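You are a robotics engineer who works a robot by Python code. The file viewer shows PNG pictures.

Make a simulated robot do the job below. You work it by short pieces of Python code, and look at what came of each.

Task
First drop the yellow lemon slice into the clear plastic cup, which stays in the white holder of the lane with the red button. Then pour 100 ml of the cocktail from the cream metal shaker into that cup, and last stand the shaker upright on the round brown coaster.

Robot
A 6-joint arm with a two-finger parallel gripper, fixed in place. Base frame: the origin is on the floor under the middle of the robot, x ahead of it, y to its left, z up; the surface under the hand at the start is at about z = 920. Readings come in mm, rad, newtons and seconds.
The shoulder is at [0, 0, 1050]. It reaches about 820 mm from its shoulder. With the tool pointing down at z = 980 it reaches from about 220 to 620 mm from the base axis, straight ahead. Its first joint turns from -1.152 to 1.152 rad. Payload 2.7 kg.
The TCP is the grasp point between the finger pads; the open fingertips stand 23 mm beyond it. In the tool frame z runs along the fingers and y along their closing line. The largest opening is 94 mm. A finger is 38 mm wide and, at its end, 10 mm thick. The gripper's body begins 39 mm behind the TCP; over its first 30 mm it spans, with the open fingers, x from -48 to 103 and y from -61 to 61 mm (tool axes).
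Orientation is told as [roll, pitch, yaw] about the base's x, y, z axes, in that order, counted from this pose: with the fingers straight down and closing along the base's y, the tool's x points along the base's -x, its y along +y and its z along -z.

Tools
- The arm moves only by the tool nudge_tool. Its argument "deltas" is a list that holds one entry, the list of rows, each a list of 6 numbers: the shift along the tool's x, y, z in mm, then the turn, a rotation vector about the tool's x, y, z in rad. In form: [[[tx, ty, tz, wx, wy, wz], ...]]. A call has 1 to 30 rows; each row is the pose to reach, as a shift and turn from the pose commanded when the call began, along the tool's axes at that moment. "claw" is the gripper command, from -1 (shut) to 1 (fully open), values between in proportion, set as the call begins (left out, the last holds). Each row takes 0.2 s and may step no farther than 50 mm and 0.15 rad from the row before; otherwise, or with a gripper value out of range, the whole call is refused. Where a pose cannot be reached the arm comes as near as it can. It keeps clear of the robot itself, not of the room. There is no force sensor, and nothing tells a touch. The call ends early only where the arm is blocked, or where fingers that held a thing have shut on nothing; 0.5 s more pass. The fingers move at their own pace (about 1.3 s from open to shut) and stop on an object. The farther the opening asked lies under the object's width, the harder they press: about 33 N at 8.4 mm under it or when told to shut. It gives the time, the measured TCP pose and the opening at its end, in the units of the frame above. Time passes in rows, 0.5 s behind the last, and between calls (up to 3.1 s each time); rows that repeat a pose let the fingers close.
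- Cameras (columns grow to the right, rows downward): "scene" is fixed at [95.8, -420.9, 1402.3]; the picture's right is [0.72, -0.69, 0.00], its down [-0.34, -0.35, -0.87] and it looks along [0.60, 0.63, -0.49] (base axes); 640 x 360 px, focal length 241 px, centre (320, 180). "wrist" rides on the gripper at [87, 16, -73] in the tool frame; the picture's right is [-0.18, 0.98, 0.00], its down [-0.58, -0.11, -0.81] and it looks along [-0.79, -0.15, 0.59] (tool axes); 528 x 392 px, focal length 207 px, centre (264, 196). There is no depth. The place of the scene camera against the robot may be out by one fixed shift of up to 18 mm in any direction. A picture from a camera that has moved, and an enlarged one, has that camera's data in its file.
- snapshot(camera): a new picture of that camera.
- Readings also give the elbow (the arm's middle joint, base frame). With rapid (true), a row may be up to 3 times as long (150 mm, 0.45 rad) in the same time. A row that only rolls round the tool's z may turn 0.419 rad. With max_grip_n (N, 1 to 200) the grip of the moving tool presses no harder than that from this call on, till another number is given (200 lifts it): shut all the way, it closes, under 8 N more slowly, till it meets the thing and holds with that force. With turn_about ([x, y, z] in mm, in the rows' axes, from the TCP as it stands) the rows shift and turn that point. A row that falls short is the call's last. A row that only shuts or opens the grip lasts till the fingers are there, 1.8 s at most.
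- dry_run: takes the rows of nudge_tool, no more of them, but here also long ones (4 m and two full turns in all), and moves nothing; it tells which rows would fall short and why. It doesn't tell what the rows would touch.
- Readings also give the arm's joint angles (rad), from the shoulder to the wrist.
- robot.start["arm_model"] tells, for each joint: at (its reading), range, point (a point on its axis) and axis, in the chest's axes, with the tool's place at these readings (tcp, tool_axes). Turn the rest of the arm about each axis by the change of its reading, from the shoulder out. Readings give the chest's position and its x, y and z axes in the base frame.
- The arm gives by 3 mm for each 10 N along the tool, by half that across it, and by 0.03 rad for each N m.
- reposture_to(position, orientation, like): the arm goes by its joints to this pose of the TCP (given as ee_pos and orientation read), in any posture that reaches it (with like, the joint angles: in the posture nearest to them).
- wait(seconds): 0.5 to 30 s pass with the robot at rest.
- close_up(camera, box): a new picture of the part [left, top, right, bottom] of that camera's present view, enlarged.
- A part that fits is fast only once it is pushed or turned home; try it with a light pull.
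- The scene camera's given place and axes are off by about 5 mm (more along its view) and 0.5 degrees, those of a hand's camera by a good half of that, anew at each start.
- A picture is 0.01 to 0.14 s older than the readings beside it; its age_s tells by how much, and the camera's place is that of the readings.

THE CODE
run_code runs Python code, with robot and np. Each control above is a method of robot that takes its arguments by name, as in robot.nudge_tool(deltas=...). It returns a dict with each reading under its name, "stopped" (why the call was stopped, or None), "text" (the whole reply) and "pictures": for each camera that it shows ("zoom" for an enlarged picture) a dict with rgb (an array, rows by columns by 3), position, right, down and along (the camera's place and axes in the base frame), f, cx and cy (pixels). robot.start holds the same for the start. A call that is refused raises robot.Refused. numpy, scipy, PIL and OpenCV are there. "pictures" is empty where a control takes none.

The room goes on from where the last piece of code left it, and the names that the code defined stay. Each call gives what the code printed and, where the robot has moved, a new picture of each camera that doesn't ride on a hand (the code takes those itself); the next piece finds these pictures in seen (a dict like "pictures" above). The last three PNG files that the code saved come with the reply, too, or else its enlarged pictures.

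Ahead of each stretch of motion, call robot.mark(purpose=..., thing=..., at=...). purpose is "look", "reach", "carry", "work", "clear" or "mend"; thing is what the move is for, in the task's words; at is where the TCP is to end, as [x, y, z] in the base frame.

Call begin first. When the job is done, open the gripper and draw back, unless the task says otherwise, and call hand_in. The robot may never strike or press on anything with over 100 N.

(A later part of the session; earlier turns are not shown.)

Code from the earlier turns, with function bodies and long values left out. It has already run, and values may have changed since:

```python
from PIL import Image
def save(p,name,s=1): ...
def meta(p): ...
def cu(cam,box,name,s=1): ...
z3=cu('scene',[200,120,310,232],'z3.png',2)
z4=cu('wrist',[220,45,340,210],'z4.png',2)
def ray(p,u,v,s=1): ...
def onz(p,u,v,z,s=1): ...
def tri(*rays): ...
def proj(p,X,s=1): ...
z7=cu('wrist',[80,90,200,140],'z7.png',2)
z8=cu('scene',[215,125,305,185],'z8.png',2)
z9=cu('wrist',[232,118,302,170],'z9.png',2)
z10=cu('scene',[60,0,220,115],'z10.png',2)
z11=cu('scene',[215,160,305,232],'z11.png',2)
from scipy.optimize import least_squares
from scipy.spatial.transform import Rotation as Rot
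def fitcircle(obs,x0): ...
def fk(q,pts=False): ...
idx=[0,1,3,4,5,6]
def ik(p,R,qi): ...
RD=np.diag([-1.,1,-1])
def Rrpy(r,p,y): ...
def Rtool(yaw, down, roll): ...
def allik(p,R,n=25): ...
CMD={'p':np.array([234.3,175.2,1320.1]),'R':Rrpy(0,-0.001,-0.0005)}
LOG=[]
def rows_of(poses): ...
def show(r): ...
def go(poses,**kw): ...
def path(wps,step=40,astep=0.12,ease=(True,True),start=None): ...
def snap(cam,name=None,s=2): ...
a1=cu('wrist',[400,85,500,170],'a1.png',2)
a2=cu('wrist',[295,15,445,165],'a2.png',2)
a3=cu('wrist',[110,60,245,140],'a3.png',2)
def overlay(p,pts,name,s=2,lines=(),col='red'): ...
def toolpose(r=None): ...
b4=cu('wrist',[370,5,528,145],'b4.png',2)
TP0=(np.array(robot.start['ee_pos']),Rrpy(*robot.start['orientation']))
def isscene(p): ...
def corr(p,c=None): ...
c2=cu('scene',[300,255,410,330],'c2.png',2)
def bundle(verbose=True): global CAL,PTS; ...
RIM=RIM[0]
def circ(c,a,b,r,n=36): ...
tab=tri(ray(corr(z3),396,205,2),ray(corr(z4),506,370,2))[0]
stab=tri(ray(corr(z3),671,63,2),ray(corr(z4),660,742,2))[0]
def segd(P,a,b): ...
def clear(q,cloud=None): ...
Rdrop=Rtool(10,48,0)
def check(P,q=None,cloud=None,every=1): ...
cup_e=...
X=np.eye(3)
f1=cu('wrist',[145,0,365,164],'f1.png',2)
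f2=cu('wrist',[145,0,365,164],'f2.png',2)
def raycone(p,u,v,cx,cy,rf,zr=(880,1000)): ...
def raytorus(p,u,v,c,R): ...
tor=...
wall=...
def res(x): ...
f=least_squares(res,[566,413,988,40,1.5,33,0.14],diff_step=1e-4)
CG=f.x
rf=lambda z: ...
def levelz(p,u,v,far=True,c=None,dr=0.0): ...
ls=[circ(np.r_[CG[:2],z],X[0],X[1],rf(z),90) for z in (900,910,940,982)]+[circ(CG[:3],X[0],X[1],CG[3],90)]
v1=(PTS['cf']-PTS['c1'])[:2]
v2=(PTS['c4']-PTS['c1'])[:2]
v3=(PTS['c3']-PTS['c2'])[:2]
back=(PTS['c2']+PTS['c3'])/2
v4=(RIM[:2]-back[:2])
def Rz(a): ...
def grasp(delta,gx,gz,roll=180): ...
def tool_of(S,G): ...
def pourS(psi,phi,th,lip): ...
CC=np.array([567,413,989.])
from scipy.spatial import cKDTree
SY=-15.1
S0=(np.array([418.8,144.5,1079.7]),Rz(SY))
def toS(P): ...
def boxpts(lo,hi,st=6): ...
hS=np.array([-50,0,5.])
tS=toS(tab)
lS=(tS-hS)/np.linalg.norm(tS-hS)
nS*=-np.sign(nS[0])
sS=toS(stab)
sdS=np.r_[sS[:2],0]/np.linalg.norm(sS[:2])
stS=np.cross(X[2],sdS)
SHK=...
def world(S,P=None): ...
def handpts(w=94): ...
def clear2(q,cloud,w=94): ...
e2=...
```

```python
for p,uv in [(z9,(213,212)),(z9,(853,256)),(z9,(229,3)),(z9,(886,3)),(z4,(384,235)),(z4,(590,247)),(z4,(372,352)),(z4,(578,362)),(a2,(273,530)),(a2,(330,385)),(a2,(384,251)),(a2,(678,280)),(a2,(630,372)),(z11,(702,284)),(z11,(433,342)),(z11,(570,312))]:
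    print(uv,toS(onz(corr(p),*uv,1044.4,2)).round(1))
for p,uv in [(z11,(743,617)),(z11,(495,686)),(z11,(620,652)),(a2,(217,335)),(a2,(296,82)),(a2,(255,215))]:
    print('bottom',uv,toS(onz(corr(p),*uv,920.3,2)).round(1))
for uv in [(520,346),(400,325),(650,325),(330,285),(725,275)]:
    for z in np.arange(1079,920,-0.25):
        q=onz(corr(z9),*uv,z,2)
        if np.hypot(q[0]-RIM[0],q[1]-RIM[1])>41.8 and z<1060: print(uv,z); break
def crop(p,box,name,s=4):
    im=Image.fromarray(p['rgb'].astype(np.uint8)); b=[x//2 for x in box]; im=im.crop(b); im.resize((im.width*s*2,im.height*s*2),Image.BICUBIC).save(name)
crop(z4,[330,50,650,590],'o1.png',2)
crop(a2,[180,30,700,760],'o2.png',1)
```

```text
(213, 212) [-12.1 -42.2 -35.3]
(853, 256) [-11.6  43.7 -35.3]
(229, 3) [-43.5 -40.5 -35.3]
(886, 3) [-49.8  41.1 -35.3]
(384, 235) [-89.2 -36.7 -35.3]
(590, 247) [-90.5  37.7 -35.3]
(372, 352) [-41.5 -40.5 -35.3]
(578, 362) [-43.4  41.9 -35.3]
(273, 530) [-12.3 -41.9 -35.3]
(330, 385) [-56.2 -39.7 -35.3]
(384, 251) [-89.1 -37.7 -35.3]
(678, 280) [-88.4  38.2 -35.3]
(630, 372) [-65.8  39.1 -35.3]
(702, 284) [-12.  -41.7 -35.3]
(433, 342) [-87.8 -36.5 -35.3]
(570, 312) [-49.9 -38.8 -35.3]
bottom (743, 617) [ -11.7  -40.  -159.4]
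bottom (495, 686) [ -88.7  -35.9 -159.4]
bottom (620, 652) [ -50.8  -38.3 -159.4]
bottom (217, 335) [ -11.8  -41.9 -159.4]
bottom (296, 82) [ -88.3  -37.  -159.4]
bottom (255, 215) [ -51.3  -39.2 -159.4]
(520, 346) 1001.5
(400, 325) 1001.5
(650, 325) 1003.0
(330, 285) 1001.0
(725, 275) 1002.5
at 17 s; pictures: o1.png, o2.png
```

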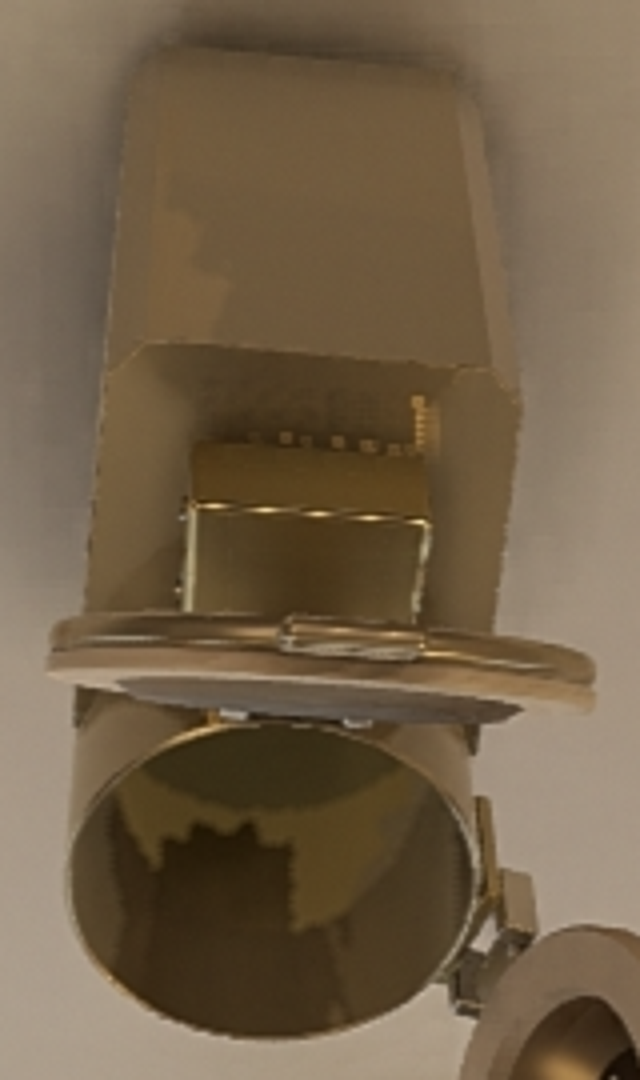

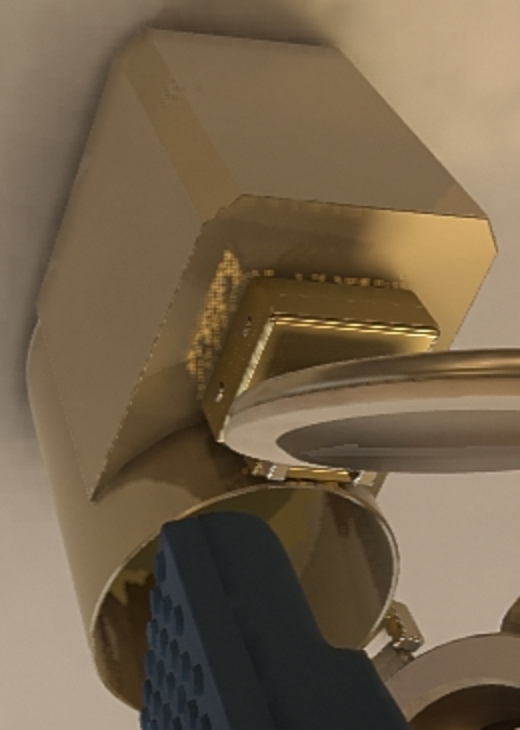

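```python
def tooltri(obs):
    rs=[]
    for p,u,v,(tp,tR) in obs:
        o,d=ray(corr(p),u,v,2); rs.append((tR.T@(o-tp),tR.T@d))
    return tri(*rs)
cr,cd,ca=np.array([-0.184,0.983,0]),np.array([-0.58,-0.1085,-0.807]),np.array([-0.793,-0.149,0.59])
CAMB=np.array([87,16,-73])+boxpts([-12,-12,-23],[12,12,0],4)@np.array([cr,cd,ca])
print(CAMB.min(0),CAMB.max(0))
overlay(corr(z10),TP0[0]+CAMB@TP0[1].T,'o1.png')
def handpts(w=94):
    return np.vstack([boxpts([-19,w/2,-39],[19,w/2+14,0]),boxpts([-19,w/2,0],[19,w/2+11,23]),boxpts([-19,-w/2-14,-39],[19,-w/2,0]),boxpts([-19,-w/2-11,0],[19,-w/2,23])]),np.vstack([boxpts([-29,-61,-108],[29,61,-39]),boxpts([-48,-30,-85],[-29,30,-45])]),np.vstack([CAMB,boxpts([30,5,-112],[98,20,-85])])
G=grasp(8,-59.5,-49.7,0)
pg,Rg=tool_of(S0,G)
qg,e=ik(pg,Rg,[-0.87,0.3,0,2.26,1.26,-1.22,-0.45]); print(pg,qg[idx].round(2),e.round(1),clear2(qg,world(S0)))
ppre,Rpre=tool_of(S0,grasp(16,-130,-25,0))
qp,e=ik(ppre,Rpre,qg); print('pre',ppre,qp[idx].round(2),e.round(1),clear2(qp,world(S0)))
for psi in (5,12,20):
    phi=-90
    d=np.array([np.cos(np.radians(psi+phi)),np.sin(np.radians(psi+phi)),0]); q=qg; em=0; Q=[]
    for th in (0,20,40,55,62,70):
        lip=CC-d*15+[0,0,max(20,160*np.cos(np.radians(th))-45)]
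        q,e=ik(*tool_of(pourS(psi,phi,th,lip),G),q); em=max(em,e); Q.append(q)
    print('  ',psi,phi,Q[0][idx].round(2),Q[2][idx].round(2),q[idx].round(2),round(em,1))
for psi in (-45,-55):
    S=(np.array([400,-93,1085.])+Rz(psi)[:,0]*18,Rz(psi)); q,e=ik(*tool_of(S,G),qg); q2,e2=ik(*tool_of(S,grasp(18,-150,-15,0)),q); print('  coaster',psi,q[idx].round(2),e.round(1),q2[idx].round(2),e2.round(1))
CUPC=np.vstack([circ(np.r_[CC[:2],z],X[0],X[1],43,36) for z in (950,970,990)])
OBST=np.vstack([world(S0),CUPC])
qn=np.array(LOG[-1]['joint angles'])
pret,Rret=np.array([440,420,1100.]),Rtool(25,40,0)
qr,e=ik(pret,Rret,qn); print('ret',qr[idx].round(2),e)
for t in np.linspace(0,1,16):
    q=qr+(qp-qr)*t; print(round(t,2),fk(q)[:3,3].round(),clear2(q,OBST))
```

```text
[ 77.832   2.902 -96.254] [114.407  32.525 -63.316]
[ 361.354  160.    1030.   ] [-0.86  0.36  2.26  1.24 -1.23 -0.5 ] 0.0 (array([184.,  77.,  28.,   9.,   2.,  40.]), 'zmin', 927)
pre [ 293.289  178.366 1054.7  ] [-1.03  0.14  2.32  1.54 -1.18 -0.72] 0.0 (array([229., 124.,  91.,  16.,  58., 121.]), 'zmin', 966)
   5 -90 [-0.95  0.93  1.04  1.41 -0.86 -1.17] [-0.96  0.95  1.01  1.34 -0.81 -0.43] [-0.96  0.98  1.07  1.15 -0.83  0.28] 0.0
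   12 -90 [-0.93  0.85  1.19  1.26 -0.76 -1.03] [-0.95  0.87  1.18  1.16 -0.72 -0.26] [-0.95  0.91  1.23  0.96 -0.78  0.47] 0.0
   20 -90 [-0.91  0.78  1.34  1.03 -0.67 -0.83] [-0.93  0.8   1.34  0.9  -0.65 -0.02] [-0.93  0.85  1.39  0.7  -0.74  0.7 ] 0.0
  coaster -45 [-0.29  0.29  2.35  1.19 -1.22 -0.47] 0.0 [-0.54 -0.03  2.41  1.61 -1.17 -0.8 ] 0.0
  coaster -55 [-0.31  0.35  2.23  1.39 -1.29 -0.56] 0.0 [-0.54  0.11  2.25  1.75 -1.3  -0.81] 0.0
ret [-0.9   0.49  1.63 -1.07  0.4   1.35] 1.7875468589754486e-13
0.0 [ 440.  420. 1100.] (array([157.,  96., 116., 103.,  96., 156.]), 'zmin', 1062)
0.07 [ 421.  425. 1088.] (array([163.,  97., 115., 100.,  97., 155.]), 'zmin', 1054)
0.13 [ 404.  430. 1081.] (array([169.,  97., 103., 102.,  98., 154.]), 'zmin', 1042)
0.2 [ 388.  433. 1078.] (array([175.,  98.,  91., 107.,  98., 153.]), 'zmin', 1035)
0.27 [ 376.  434. 1079.] (array([180.,  98.,  80., 114.,  96., 151.]), 'zmin', 1032)
0.33 [ 368.  432. 1082.] (array([186.,  99.,  70., 122.,  93., 148.]), 'zmin', 1033)
0.4 [ 362.  426. 1085.] (array([191., 100.,  63., 126.,  91., 145.]), 'zmin', 1032)
0.47 [ 359.  415. 1089.] (array([196., 101.,  59., 116.,  81., 141.]), 'zmin', 1027)
0.53 [ 358.  399. 1091.] (array([201., 102.,  60., 103.,  64., 137.]), 'zmin', 1022)
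0.6 [ 357.  378. 1092.] (array([205., 104.,  63.,  88.,  49., 133.]), 'zmin', 1016)
0.67 [ 356.  352. 1090.] (array([210., 106.,  61.,  71.,  42., 130.]), 'zmin', 1009)
0.73 [ 353.  322. 1086.] (array([214., 109.,  58.,  46.,  34., 122.]), 'zmin', 1001)
0.8 [ 345.  289. 1080.] (array([218., 112.,  60.,  25.,  28., 111.]), 'zmin', 992)
0.87 [ 334.  253. 1072.] (array([222., 115.,  67.,   2.,  30., 107.]), 'zmin', 982)
0.93 [ 316.  216. 1063.] (array([226., 120.,  77.,   1.,  43., 109.]), 'zmin', 973)
1.0 [ 293.  178. 1055.] (array([229., 124.,  91.,  16.,  58., 121.]), 'zmin', 966)
at 17 s; pictures: o1.png
```

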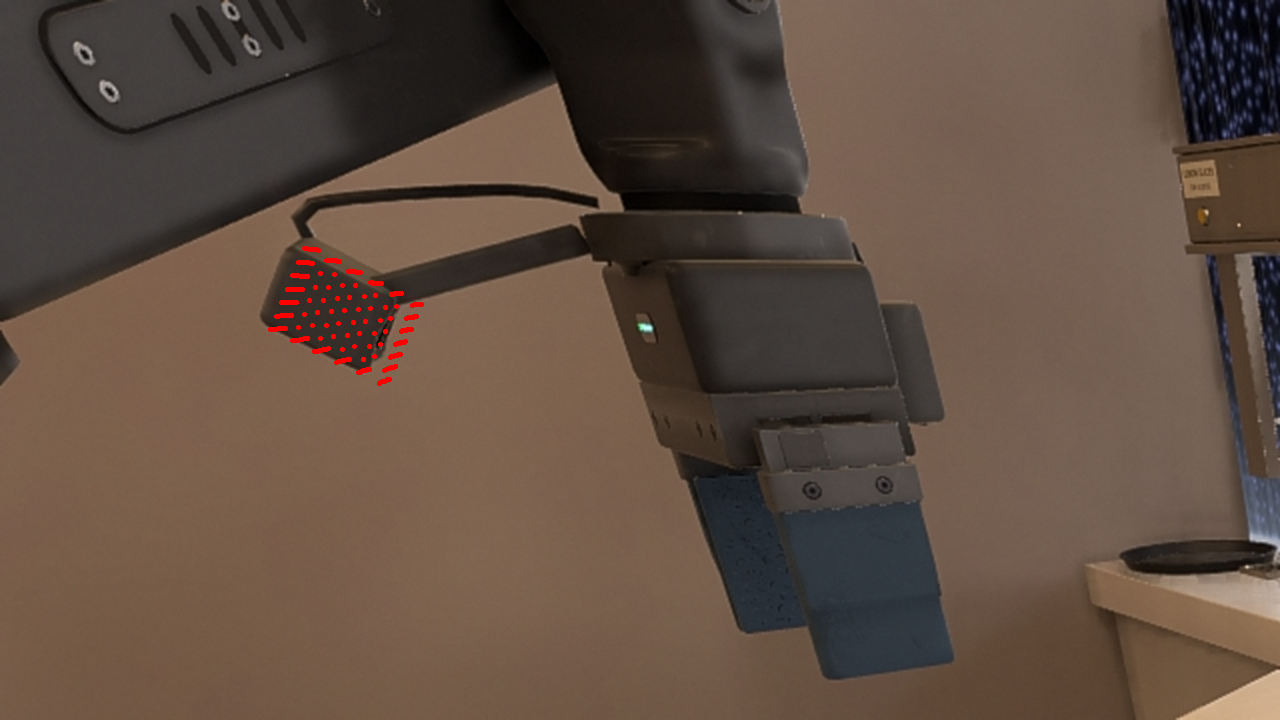

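```python
pret,Rret=np.array([475,410,1110.]),Rtool(28,38,0)
P1=path([(CMD['p']+[-12,-2,22],Rdrop),(pret,Rret)],step=42)
def check2(P,q,cloud,w=94):
    for i,(p,R) in enumerate(P):
        q,e=ik(p,R,q); print(i,p.round(0),q[idx].round(2),round(e,1),*clear2(q,cloud,w))
    return q
qr=check2(P1,qn,OBST)
pm,Rm=np.array([318,325,1075.]),Rtool(22,22,0)
qm,e=ik(pm,Rm,[-1,0.1,0,2.2,0.8,-0.7,-0.5]); print('mid',qm[idx].round(2),e)
for t in np.linspace(0,1,11):
    q=qr+(qm-qr)*t; print(round(t,2),fk(q)[:3,3].round(),*clear2(q,OBST))
ppre,Rpre=tool_of(S0,grasp(15,-138,-32,0))
P2=path([([268,255,1058],Rtool(10,18,0)),([270,205,1051],Rtool(-5,16,0)),(ppre,Rpre)],step=35,start=(pm,Rm))
check2(P2,qm,OBST)
print(robot.dry_run(deltas=[rows_of(P1)])['text'])
```

```text
0 [ 548.  409. 1035.] [-0.79  0.88  1.09 -0.69  0.66  1.06] 0.0 [52. 58. 91. 17. 60. 94.] zmin 1005
1 [ 535.  408. 1054.] [-0.8   0.81  1.17 -0.7   0.63  1.06] 0.0 [ 70.  67. 103.  36.  82. 112.] zmin 1024
2 [ 516.  408. 1078.] [-0.81  0.7   1.31 -0.77  0.53  1.07] 0.0 [ 99.  76.  98.  61.  78. 136.] zmin 1048
3 [ 496.  409. 1098.] [-0.82  0.6   1.44 -0.85  0.43  1.09] 0.0 [124.  81.  96.  82.  76. 134.] zmin 1062
4 [ 482.  409. 1107.] [-0.82  0.55  1.52 -0.93  0.35  1.14] 0.0 [139.  80.  95.  93.  74. 131.] zmin 1066
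5 [ 475.  410. 1110.] [-0.83  0.52  1.57 -0.99  0.32  1.18] 0.0 [145.  78.  94.  95.  73. 131.] zmin 1067
mid [-1.05  0.17  2.1   1.25 -0.64 -0.9 ] 2.7457354152284263e-11
0.0 [ 475.  410. 1110.] [145.  78.  94.  95.  73. 131.] zmin 1067
0.1 [ 450.  418. 1102.] [155.  83.  93.  91.  74. 131.] zmin 1063
0.2 [ 427.  425. 1098.] [165.  88.  90.  94.  78. 132.] zmin 1057
0.3 [ 407.  429. 1098.] [174.  92.  80. 103.  83. 135.] zmin 1051
0.4 [ 390.  429. 1100.] [182.  97.  71. 115.  88. 137.] zmin 1044
0.5 [ 376.  424. 1102.] [191. 102.  65. 121.  90. 136.] zmin 1037
0.6 [ 365.  414. 1103.] [199. 106.  65. 113.  82. 135.] zmin 1030
0.7 [ 355.  399. 1101.] [206. 111.  71. 102.  72. 135.] zmin 1023
0.8 [ 345.  379. 1096.] [213. 116.  78.  94.  63. 137.] zmin 1015
0.9 [ 334.  354. 1087.] [219. 122.  80.  72.  59. 139.] zmin 1006
1.0 [ 318.  325. 1075.] [225. 127.  86.  55.  52. 140.] zmin 998
0 [ 311.  318. 1073.] [-1.06  0.16  2.13  1.26 -0.68 -0.88] 0.0 [227. 132.  90.  54.  50. 143.] zmin 995
1 [ 296.  303. 1069.] [-1.1   0.13  2.19  1.28 -0.75 -0.84] 0.0 [231. 142.  98.  47.  54. 150.] zmin 989
2 [ 277.  280. 1063.] [-1.12  0.09  2.28  1.31 -0.82 -0.81] 8.5 [236. 147. 103.  29.  61. 153.] zmin 984
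3 [ 268.  252. 1058.] [-1.12  0.06  2.34  1.33 -0.9  -0.76] 13.5 [239. 148. 105.  24.  65. 152.] zmin 978
4 [ 268.  231. 1054.] [-1.12  0.08  2.36  1.39 -0.99 -0.74] 11.3 [238. 149. 107.  24.  68. 150.] zmin 972
5 [ 269.  211. 1052.] [-1.12  0.1   2.37  1.45 -1.08 -0.71] 7.5 [235. 150. 110.  25.  72. 148.] zmin 966
6 [ 274.  194. 1050.] [-1.12  0.13  2.36  1.5  -1.18 -0.68] 0.4 [232. 150. 113.  29.  77. 145.] zmin 960
7 [ 281.  185. 1048.] [-1.08  0.15  2.34  1.53 -1.2  -0.67] 0.0 [228. 141. 107.  24.  72. 134.] zmin 958
8 [ 286.  180. 1048.] [-1.07  0.17  2.33  1.54 -1.22 -0.67] 0.0 [226. 135. 103.  21.  69. 128.] zmin 957
every row is in reach
at 17 s; pictures: scene
```

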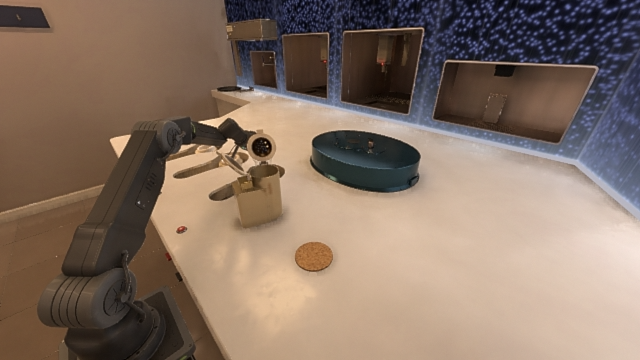

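```python
pm,Rm=np.array([312,322,1068.]),Rtool(26,28,0)
qm,e=ik(pm,Rm,[-1,0.1,0,2.2,0.8,-0.7,-0.5]); print('mid',qm[idx].round(2),e)
for t in np.linspace(0,1,6):
    q=qr+(qm-qr)*t; print(round(t,2),fk(q)[:3,3].round(),*clear2(q,OBST))
ppre,Rpre=tool_of(S0,grasp(16,-137,-36,0))
W2=[([268,255,1050],Rtool(17,28,0)),([270,205,1045],Rtool(0,23,0)),(ppre,Rpre)]
P2=path(W2,step=35,start=(pm,Rm))
check2(P2,qm,OBST)
def rpy_of(R): return [float(x) for x in Rot.from_matrix(R@RD.T).as_euler('xyz')]
print(rpy_of(Rm))
```

```text
mid [-1.    0.14  2.11  1.35 -0.49 -1.05] 1.1797094878688644e-13
0.0 [ 475.  410. 1110.] [145.  78.  94.  95.  73. 131.] zmin 1067
0.2 [ 431.  416. 1098.] [166.  86.  87.  95.  70. 125.] zmin 1059
0.4 [ 394.  415. 1097.] [184.  92.  65. 109.  77. 124.] zmin 1046
0.6 [ 367.  400. 1097.] [201.  99.  56.  99.  68. 122.] zmin 1032
0.8 [ 343.  368. 1089.] [217. 105.  67.  87.  53. 126.] zmin 1017
1.0 [ 312.  322. 1068.] [229. 113.  80.  54.  50. 138.] zmin 1003
0 [ 305.  314. 1065.] [-1.01  0.12  2.14  1.35 -0.52 -1.02] 0.0 [231. 116.  82.  51.  49. 140.] zmin 1001
1 [ 292.  298. 1061.] [-1.04  0.08  2.21  1.36 -0.57 -0.98] 0.0 [236. 123.  89.  43.  51. 146.] zmin 996
2 [ 273.  273. 1053.] [-1.07  0.03  2.3   1.38 -0.64 -0.94] 0.0 [241. 135. 100.  30.  65. 156.] zmin 988
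3 [ 268.  246. 1049.] [-1.08  0.01  2.36  1.41 -0.73 -0.89] 0.0 [244. 139. 104.  26.  69. 158.] zmin 982
4 [ 269.  226. 1047.] [-1.08  0.01  2.38  1.43 -0.83 -0.84] 0.0 [243. 141. 106.  24.  70. 156.] zmin 976
5 [ 270.  210. 1045.] [-1.09  0.03  2.39  1.47 -0.92 -0.8 ] 0.0 [242. 143. 108.  23.  71. 154.] zmin 971
6 [ 272.  198. 1045.] [-1.09  0.07  2.39  1.5  -1.02 -0.75] 0.0 [238. 143. 109.  23.  73. 150.] zmin 966
7 [ 278.  187. 1044.] [-1.08  0.11  2.37  1.52 -1.12 -0.71] 0.0 [233. 140. 107.  22.  72. 142.] zmin 960
8 [ 284.  182. 1044.] [-1.06  0.15  2.35  1.53 -1.17 -0.68] 0.0 [228. 136. 104.  20.  71. 134.] zmin 957
9 [ 287.  180. 1044.] [-1.06  0.17  2.33  1.54 -1.2  -0.67] 0.0 [225. 133. 102.  19.  70. 128.] zmin 955
[-2.7755575615628914e-17, -1.082104136236484, 0.45378560551852576]
at 17 s; pictures: none, as the robot has not moved
```

```python
robot.mark(purpose='clear',thing='clear plastic cup',at=[float(x) for x in pret])
r=go(P1,claw=1,max_grip_n=200)
TP6=toolpose()
w6=snap('wrist'); u,v=proj(corr(w6),[567,413,945])[0]; print(u,v)
robot.mark(purpose='reach',thing='cream metal shaker',at=[float(x) for x in pg.round()])
r=robot.reposture_to(position=[float(x) for x in pm],orientation=rpy_of(Rm),like=[float(x) for x in qm])
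LOG.append(r); show(r); print(r['text'])
CMD['p'],CMD['R']=pm.copy(),Rm.copy()
TP7=toolpose()
w7=snap('wrist','w7.png'); u,v=proj(corr(w7),[567,413,945])[0]; print(u,v)
g1=cu('wrist',[int(u-66),max(0,int(v-49)),int(u+66),max(0,int(v-49))+98],'g1.png',2)
```

```text
t 18.2 pos [475.2, 410.3, 1110.1] ori [-0.007, -0.908, 0.5] w 93.7 q [-0.827, 0.522, 0.0, 1.566, -0.997, 0.314, 1.178] stopped None
  err [0.2 0.3 0.1] [-0.004 -0.002  0.006]
193.67094445704336 -44.73777950240708
t 21.8 pos [311.7, 321.4, 1066.6] ori [0.007, -1.086, 0.45] w 93.7 q [-1.004, 0.136, 0.0, 2.11, 1.34, -0.49, -1.031] stopped None
time_s: 21.8
ee_pos: [311.7, 321.4, 1066.6]
orientation: [0.007, -1.086, 0.45]
width: 93.7
joint angles: [-1.004, 0.136, 0.0, 2.11, 1.34, -0.49, -1.031]
elbow: [37.0, 60.0, 1363.6]
chest position: [-0.6, -0.0, 1049.9]
chest axes: [[1.0, 0.0, 0.0], [0.0, 1.0, 0.0], [0.0, 0.0, 1.0]]
246.11541053663842 40.801426338921544
at 22 s; pictures: scene, w7.png, g1.png
```

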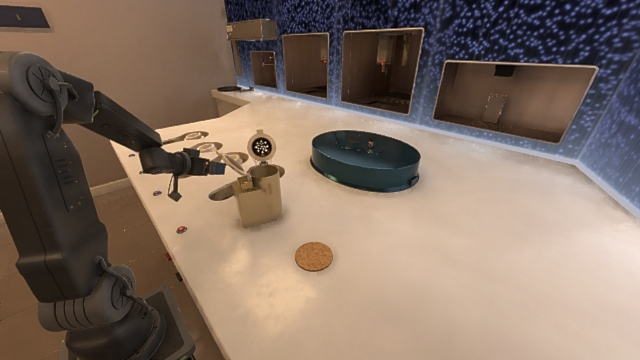

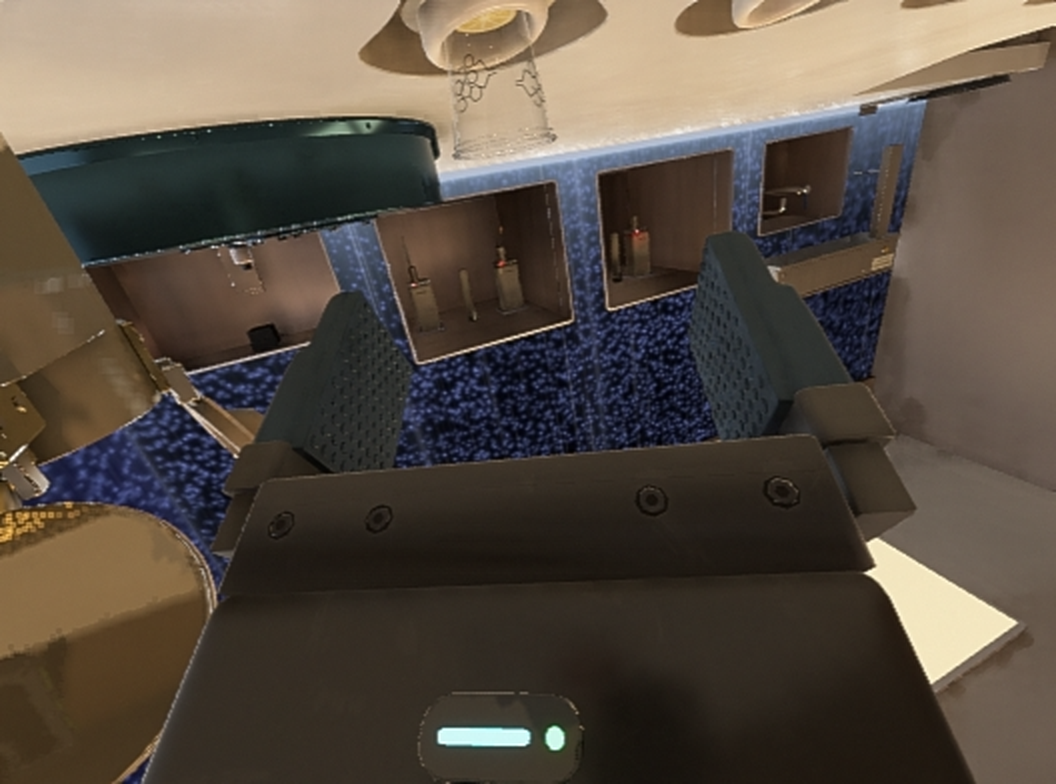

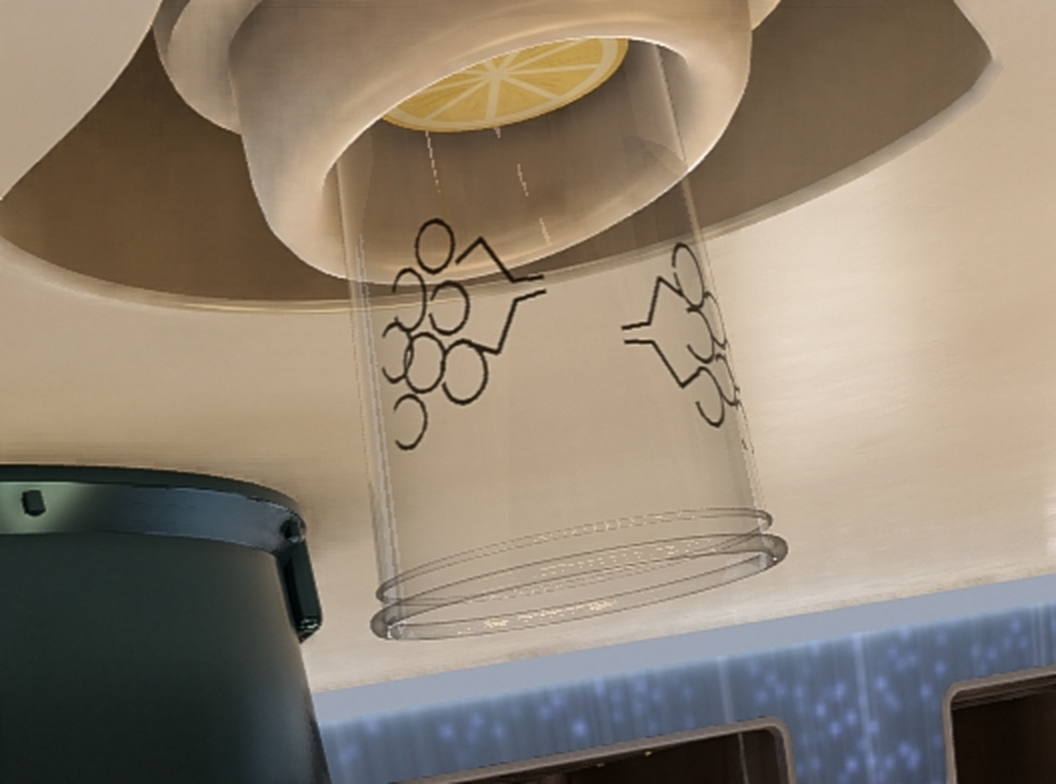

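```python
P2=path(W2,step=35)
print(robot.dry_run(deltas=[rows_of(P2)])['text'])
g2=robot.close_up(camera='scene',box=[130,130,250,210])['pictures']['zoom']
if 'every row' in robot.dry_run(deltas=[rows_of(P2)])['text']:
    r=go(P2)
    TP8=toolpose()
    w8=snap('wrist')
    BX=[world(S0,np.array(l,float)) for l in ([[-95,-31,-160],[-95,-31,-35.3],[-95,31,-35.3],[-95,31,-160]],[[-89,-37.3,-160],[-89,-37.3,-35.3],[-12,-42.5,-35.3]],[[-89,37.3,-160],[-89,37.3,-35.3],[-12,42.5,-35.3]])]
    overlay(corr(w8),[],'o1.png',lines=BX)
    h2=cu('scene',[110,120,330,260],'h2.png',2)
```

```text
every row is in reach
t 24.1 pos [285.6, 180.7, 1043.8] ori [0.005, -1.295, -0.27] w 93.7 q [-1.061, 0.178, 0.0, 2.332, 1.541, -1.204, -0.66] stopped None
  err [-0.93   0.511  0.1  ] [ 0.    -0.004 -0.002]
at 24 s; pictures: scene, o1.png, h2.png
```

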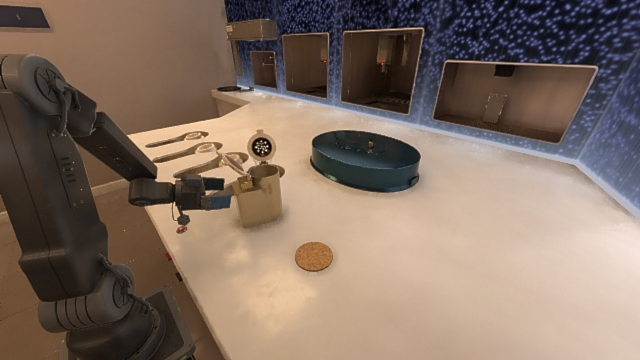

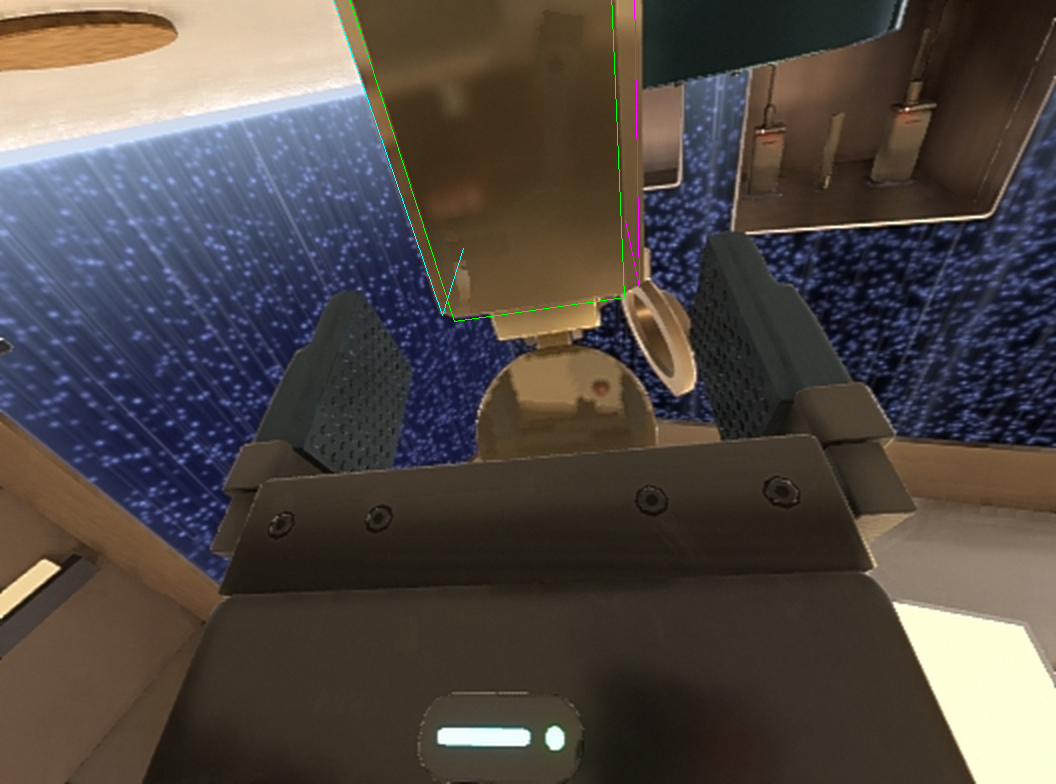

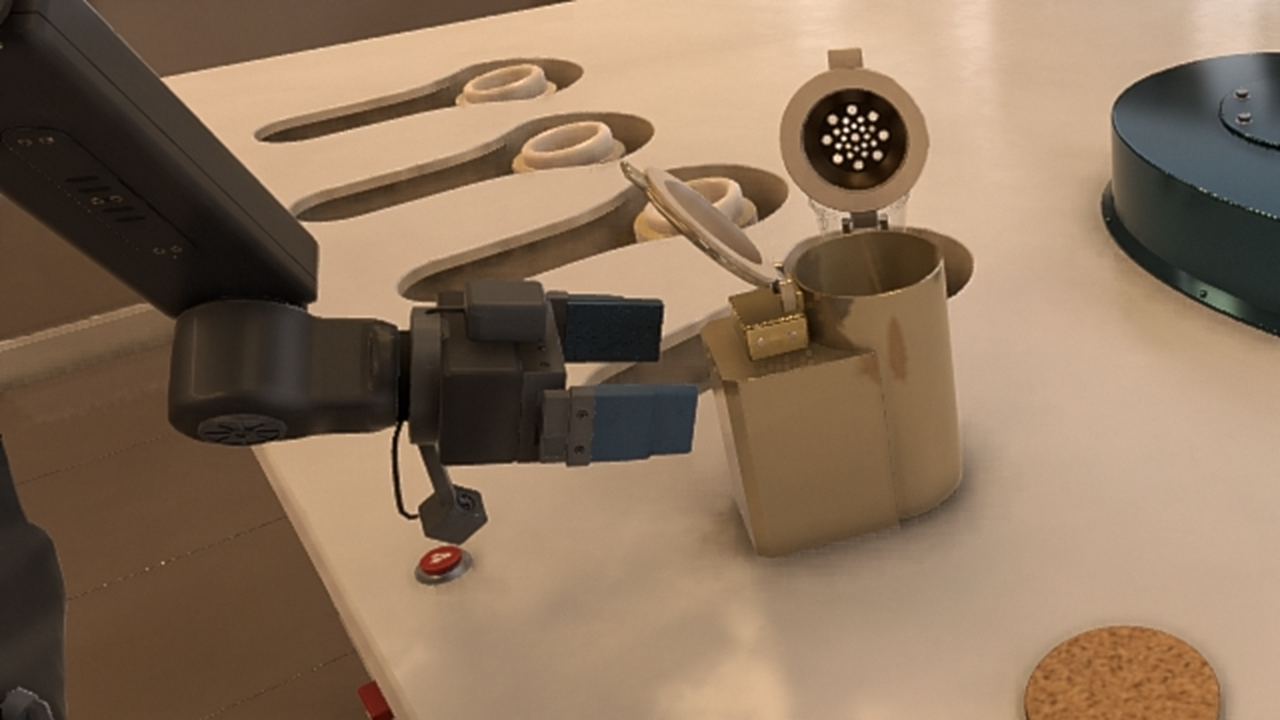

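```python
pg2=pg+S0[1]@np.array([0.3,0.4,0])
r=go(path([tool_of(S0,grasp(11,-90,-45,0)),(pg2,Rg)],step=20))
TP9=toolpose()
w9=snap('wrist'); overlay(corr(w9),[],'o1.png',lines=BX)
i2=cu('scene',[170,125,330,240],'i2.png',2)
```

```text
t 25.7 pos [362.2, 161.3, 1030.1] ori [0.026, -1.429, -0.289] w 93.7 q [-0.859, 0.36, 0.0, 2.25, 1.25, -1.225, -0.504] stopped None
  err [0.452 0.992 0.1  ] [0.004 0.001 0.   ]
at 26 s; pictures: scene, o1.png, i2.png
```

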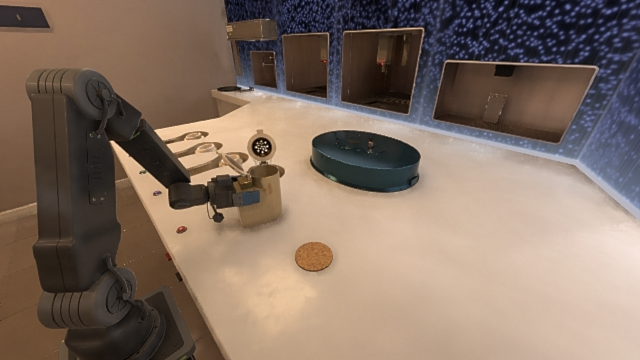

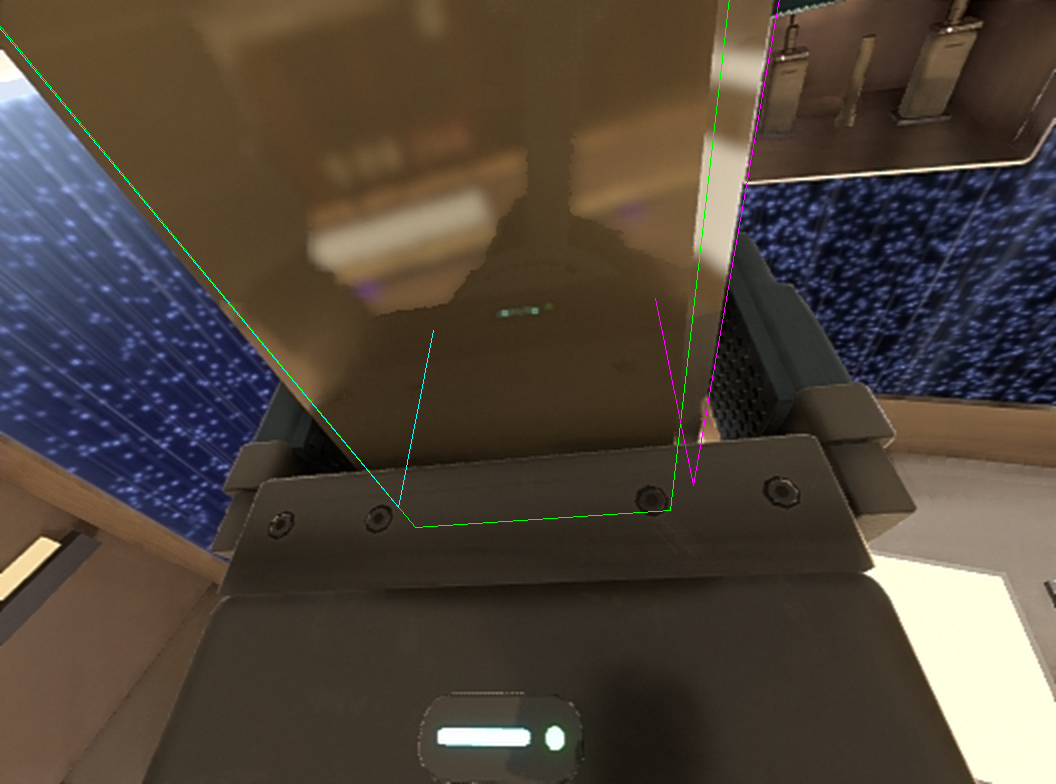

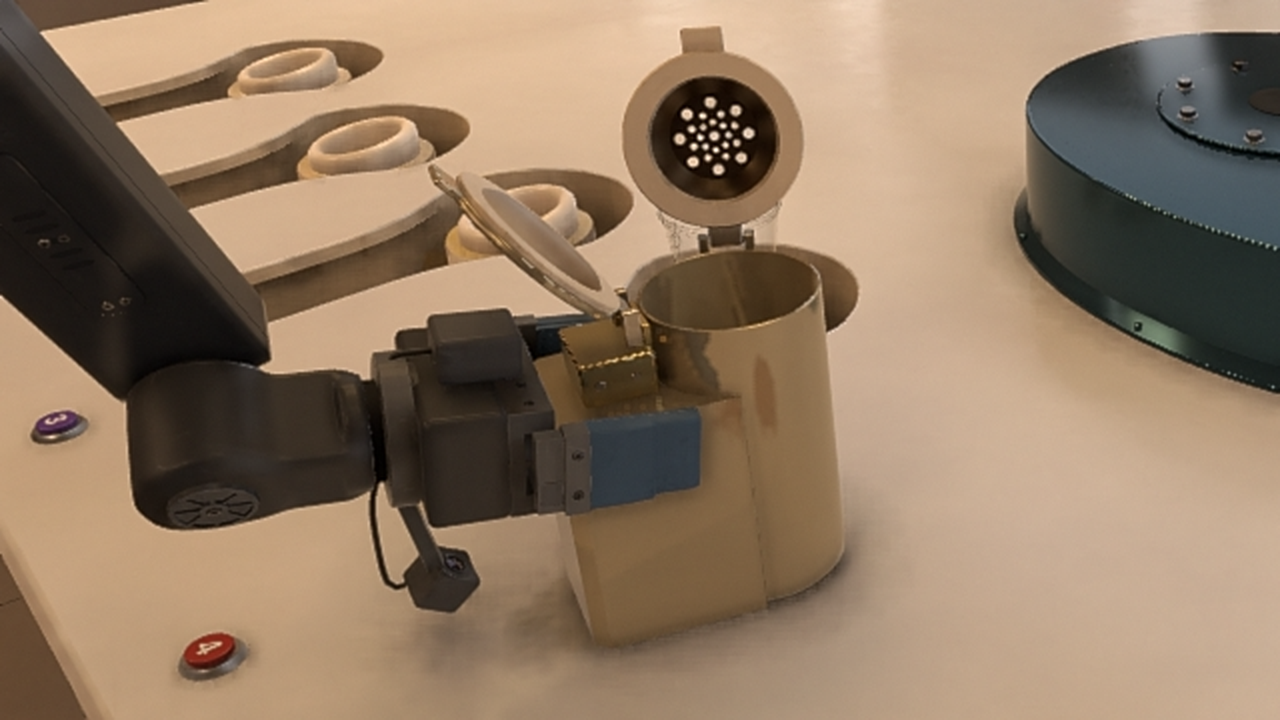

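```python
r=go([(CMD['p'],CMD['R'])],claw=-1)
TP10=toolpose()
j1=cu('scene',[170,110,330,240],'j1.png',2)
w10=snap('wrist')
robot.mark(purpose='carry',thing='cream metal shaker',at=[495,470,1100])
r=go(path([(pg2+[2,4,45],Rg)],step=14))
TP11=toolpose()
j2=robot.close_up(camera='scene',box=[170,110,330,240])['pictures']['zoom']
def S_of(TP,H): return TP[0]+TP[1]@H[0],TP[1]@H[1]
H=(TP10[1].T@(S0[0]-TP10[0]),TP10[1].T@S0[1])
BXS=[np.array(l,float) for l in ([[-95,-31,-160],[-95,-31,-35.3],[-95,31,-35.3],[-95,31,-160]],[[-89,-37.3,-160],[-89,-37.3,-35.3],[-12,-42.5,-35.3],[-12,-42.5,-160],[-89,-37.3,-160]],[[-89,37.3,-160],[-89,37.3,-35.3],[-12,42.5,-35.3]])]+[circ(np.zeros(3),X[0],X[1],43,72)]
overlay(corr(j2),world(S_of(TP11,H),np.array([tS,sS])),'j2.png',lines=[world(S_of(TP11,H),l) for l in BXS])
w11=snap('wrist'); overlay(corr(w11),[],'o1.png',lines=[world(S_of(TP11,H),l) for l in (BXS[0],BXS[2])])
```

```text
t 27.6 pos [361.7, 161.2, 1029.7] ori [0.015, -1.433, -0.279] w 76.0 q [-0.86, 0.361, 0.0, 2.251, 1.248, -1.23, -0.501] stopped None
  err [-0.048  0.892 -0.3  ] [ 0.002 -0.002 -0.001]
t 30.5 pos [363.2, 164.1, 1071.0] ori [0.029, -1.431, -0.289] w 27.0 q [-0.855, 0.234, 0.0, 2.229, 1.299, -1.18, -0.653] stopped stopped in row 6: the held thing left the tool; the commanded pose is now the measured one
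time_s: 30.5
ee_pos: [363.2, 164.1, 1071.0]
orientation: [0.029, -1.431, -0.289]
width: 27.0
joint angles: [-0.855, 0.234, 0.0, 2.229, 1.299, -1.18, -0.653]
elbow: [66.5, 77.6, 1354.7]
joints allow a turn about the tool's z of: [3.665, -2.269]
chest position: [-0.6, -0.0, 1049.9]
chest axes: [[1.0, 0.0, 0.0], [0.0, 1.0, 0.0], [0.0, 0.0, 1.0]]
stopped in row 6: the held thing left the tool; the commanded pose is now the measured one
  err [-0.548 -0.208 -4.   ] [ 0.004 -0.001  0.003]
at 32 s; pictures: scene, j1.png, j2.png, o1.png
```

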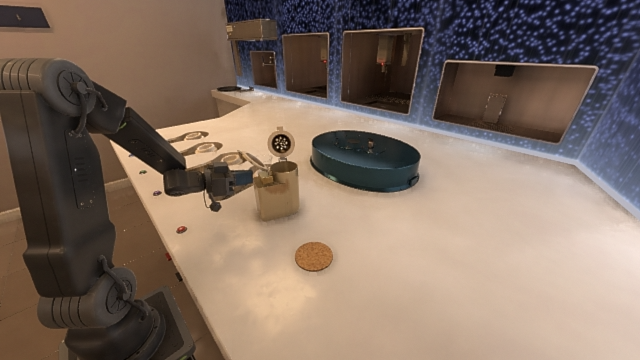

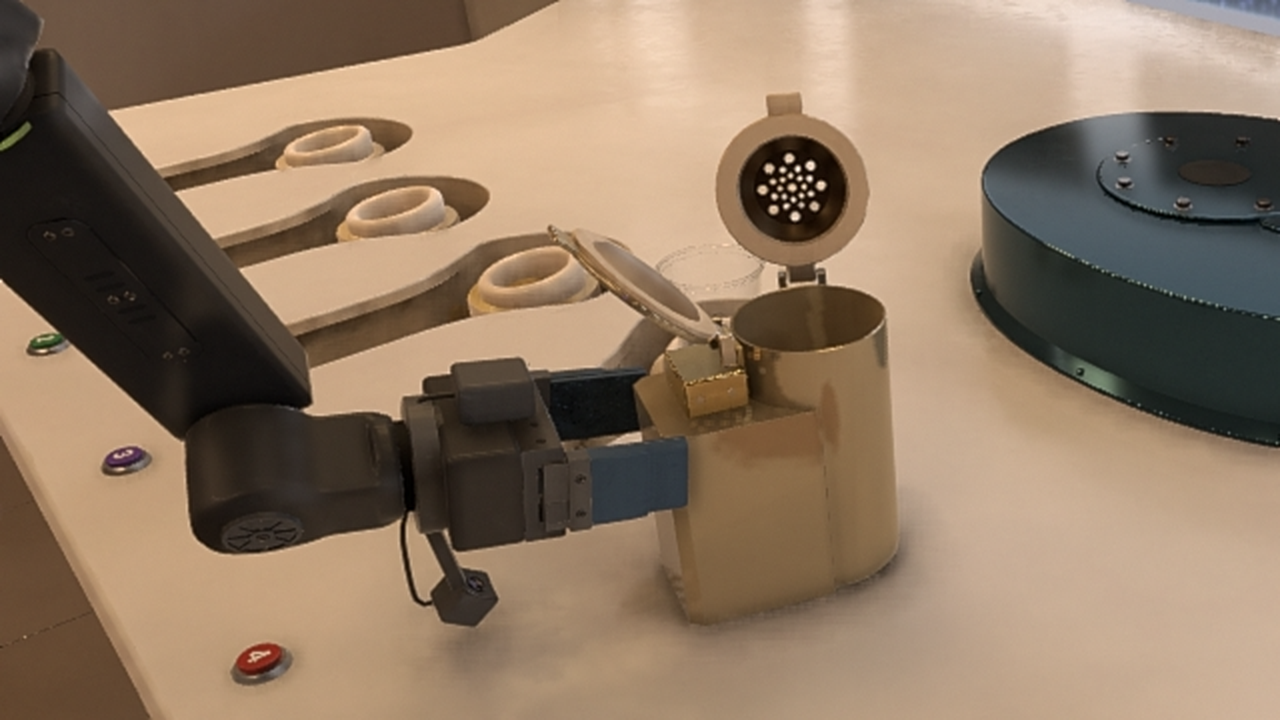

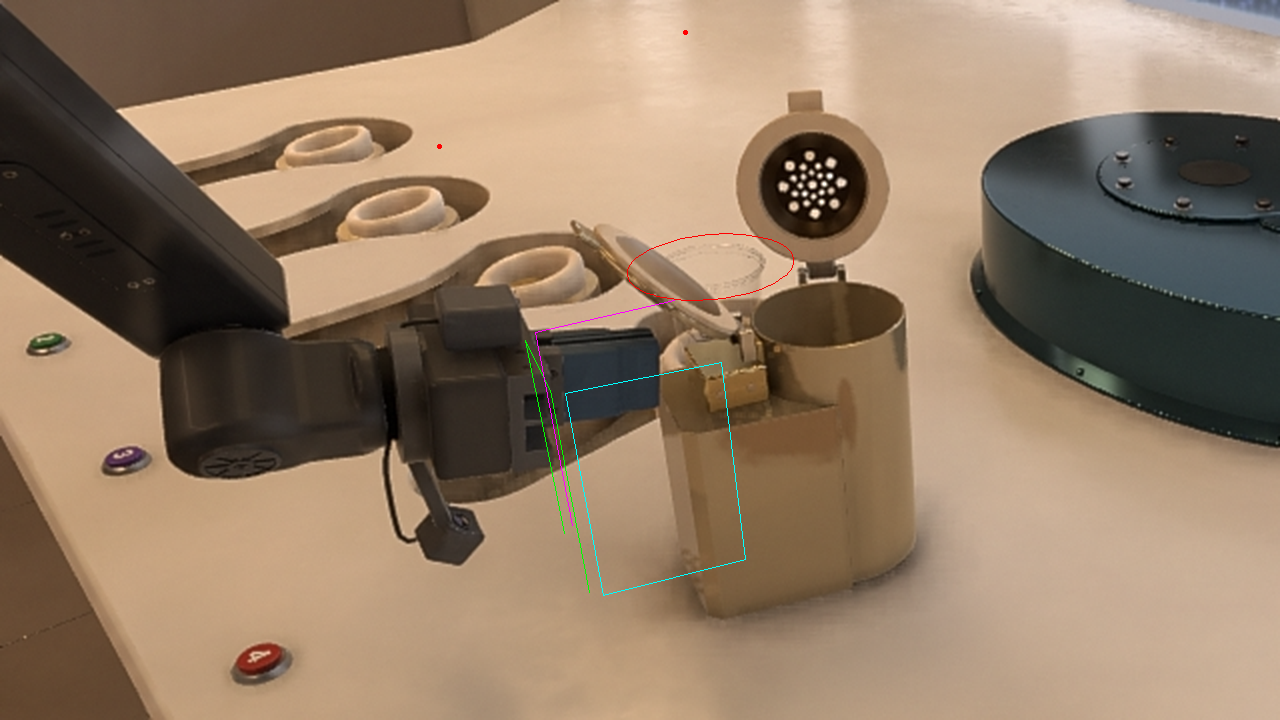

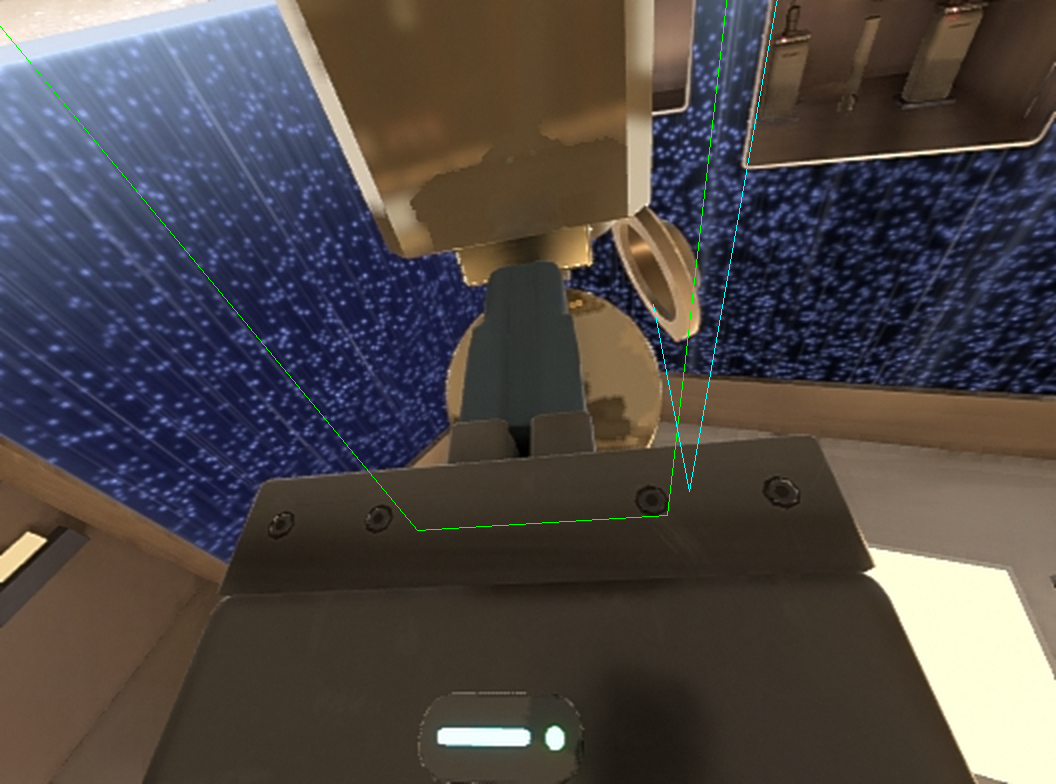

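```python
CMD['p'],CMD['R']=toolpose()
save(w10,'w10.png',2)
print(LOG[-2]['text']); print(j1.get('age_s'),w10.get('age_s'))
k1=cu('scene',[215,115,335,228],'k1.png',2)
k2=cu('wrist',[120,0,380,193],'k2.png',2)
rr=robot.snapshot(camera='scene'); print(rr['text'])
```

```text
time_s: 27.6
ee_pos: [361.7, 161.2, 1029.7]
orientation: [0.015, -1.433, -0.279]
width: 76.0
joint angles: [-0.86, 0.361, 0.0, 2.251, 1.248, -1.23, -0.501]
elbow: [91.5, 108.3, 1340.2]
joints allow a turn about the tool's z of: [3.491, -2.443]
chest position: [-0.6, -0.0, 1049.9]
chest axes: [[1.0, 0.0, 0.0], [0.0, 1.0, 0.0], [0.0, 0.0, 1.0]]
0.032 0.033
taken
at 32 s; pictures: w10.png, k1.png, k2.png
```

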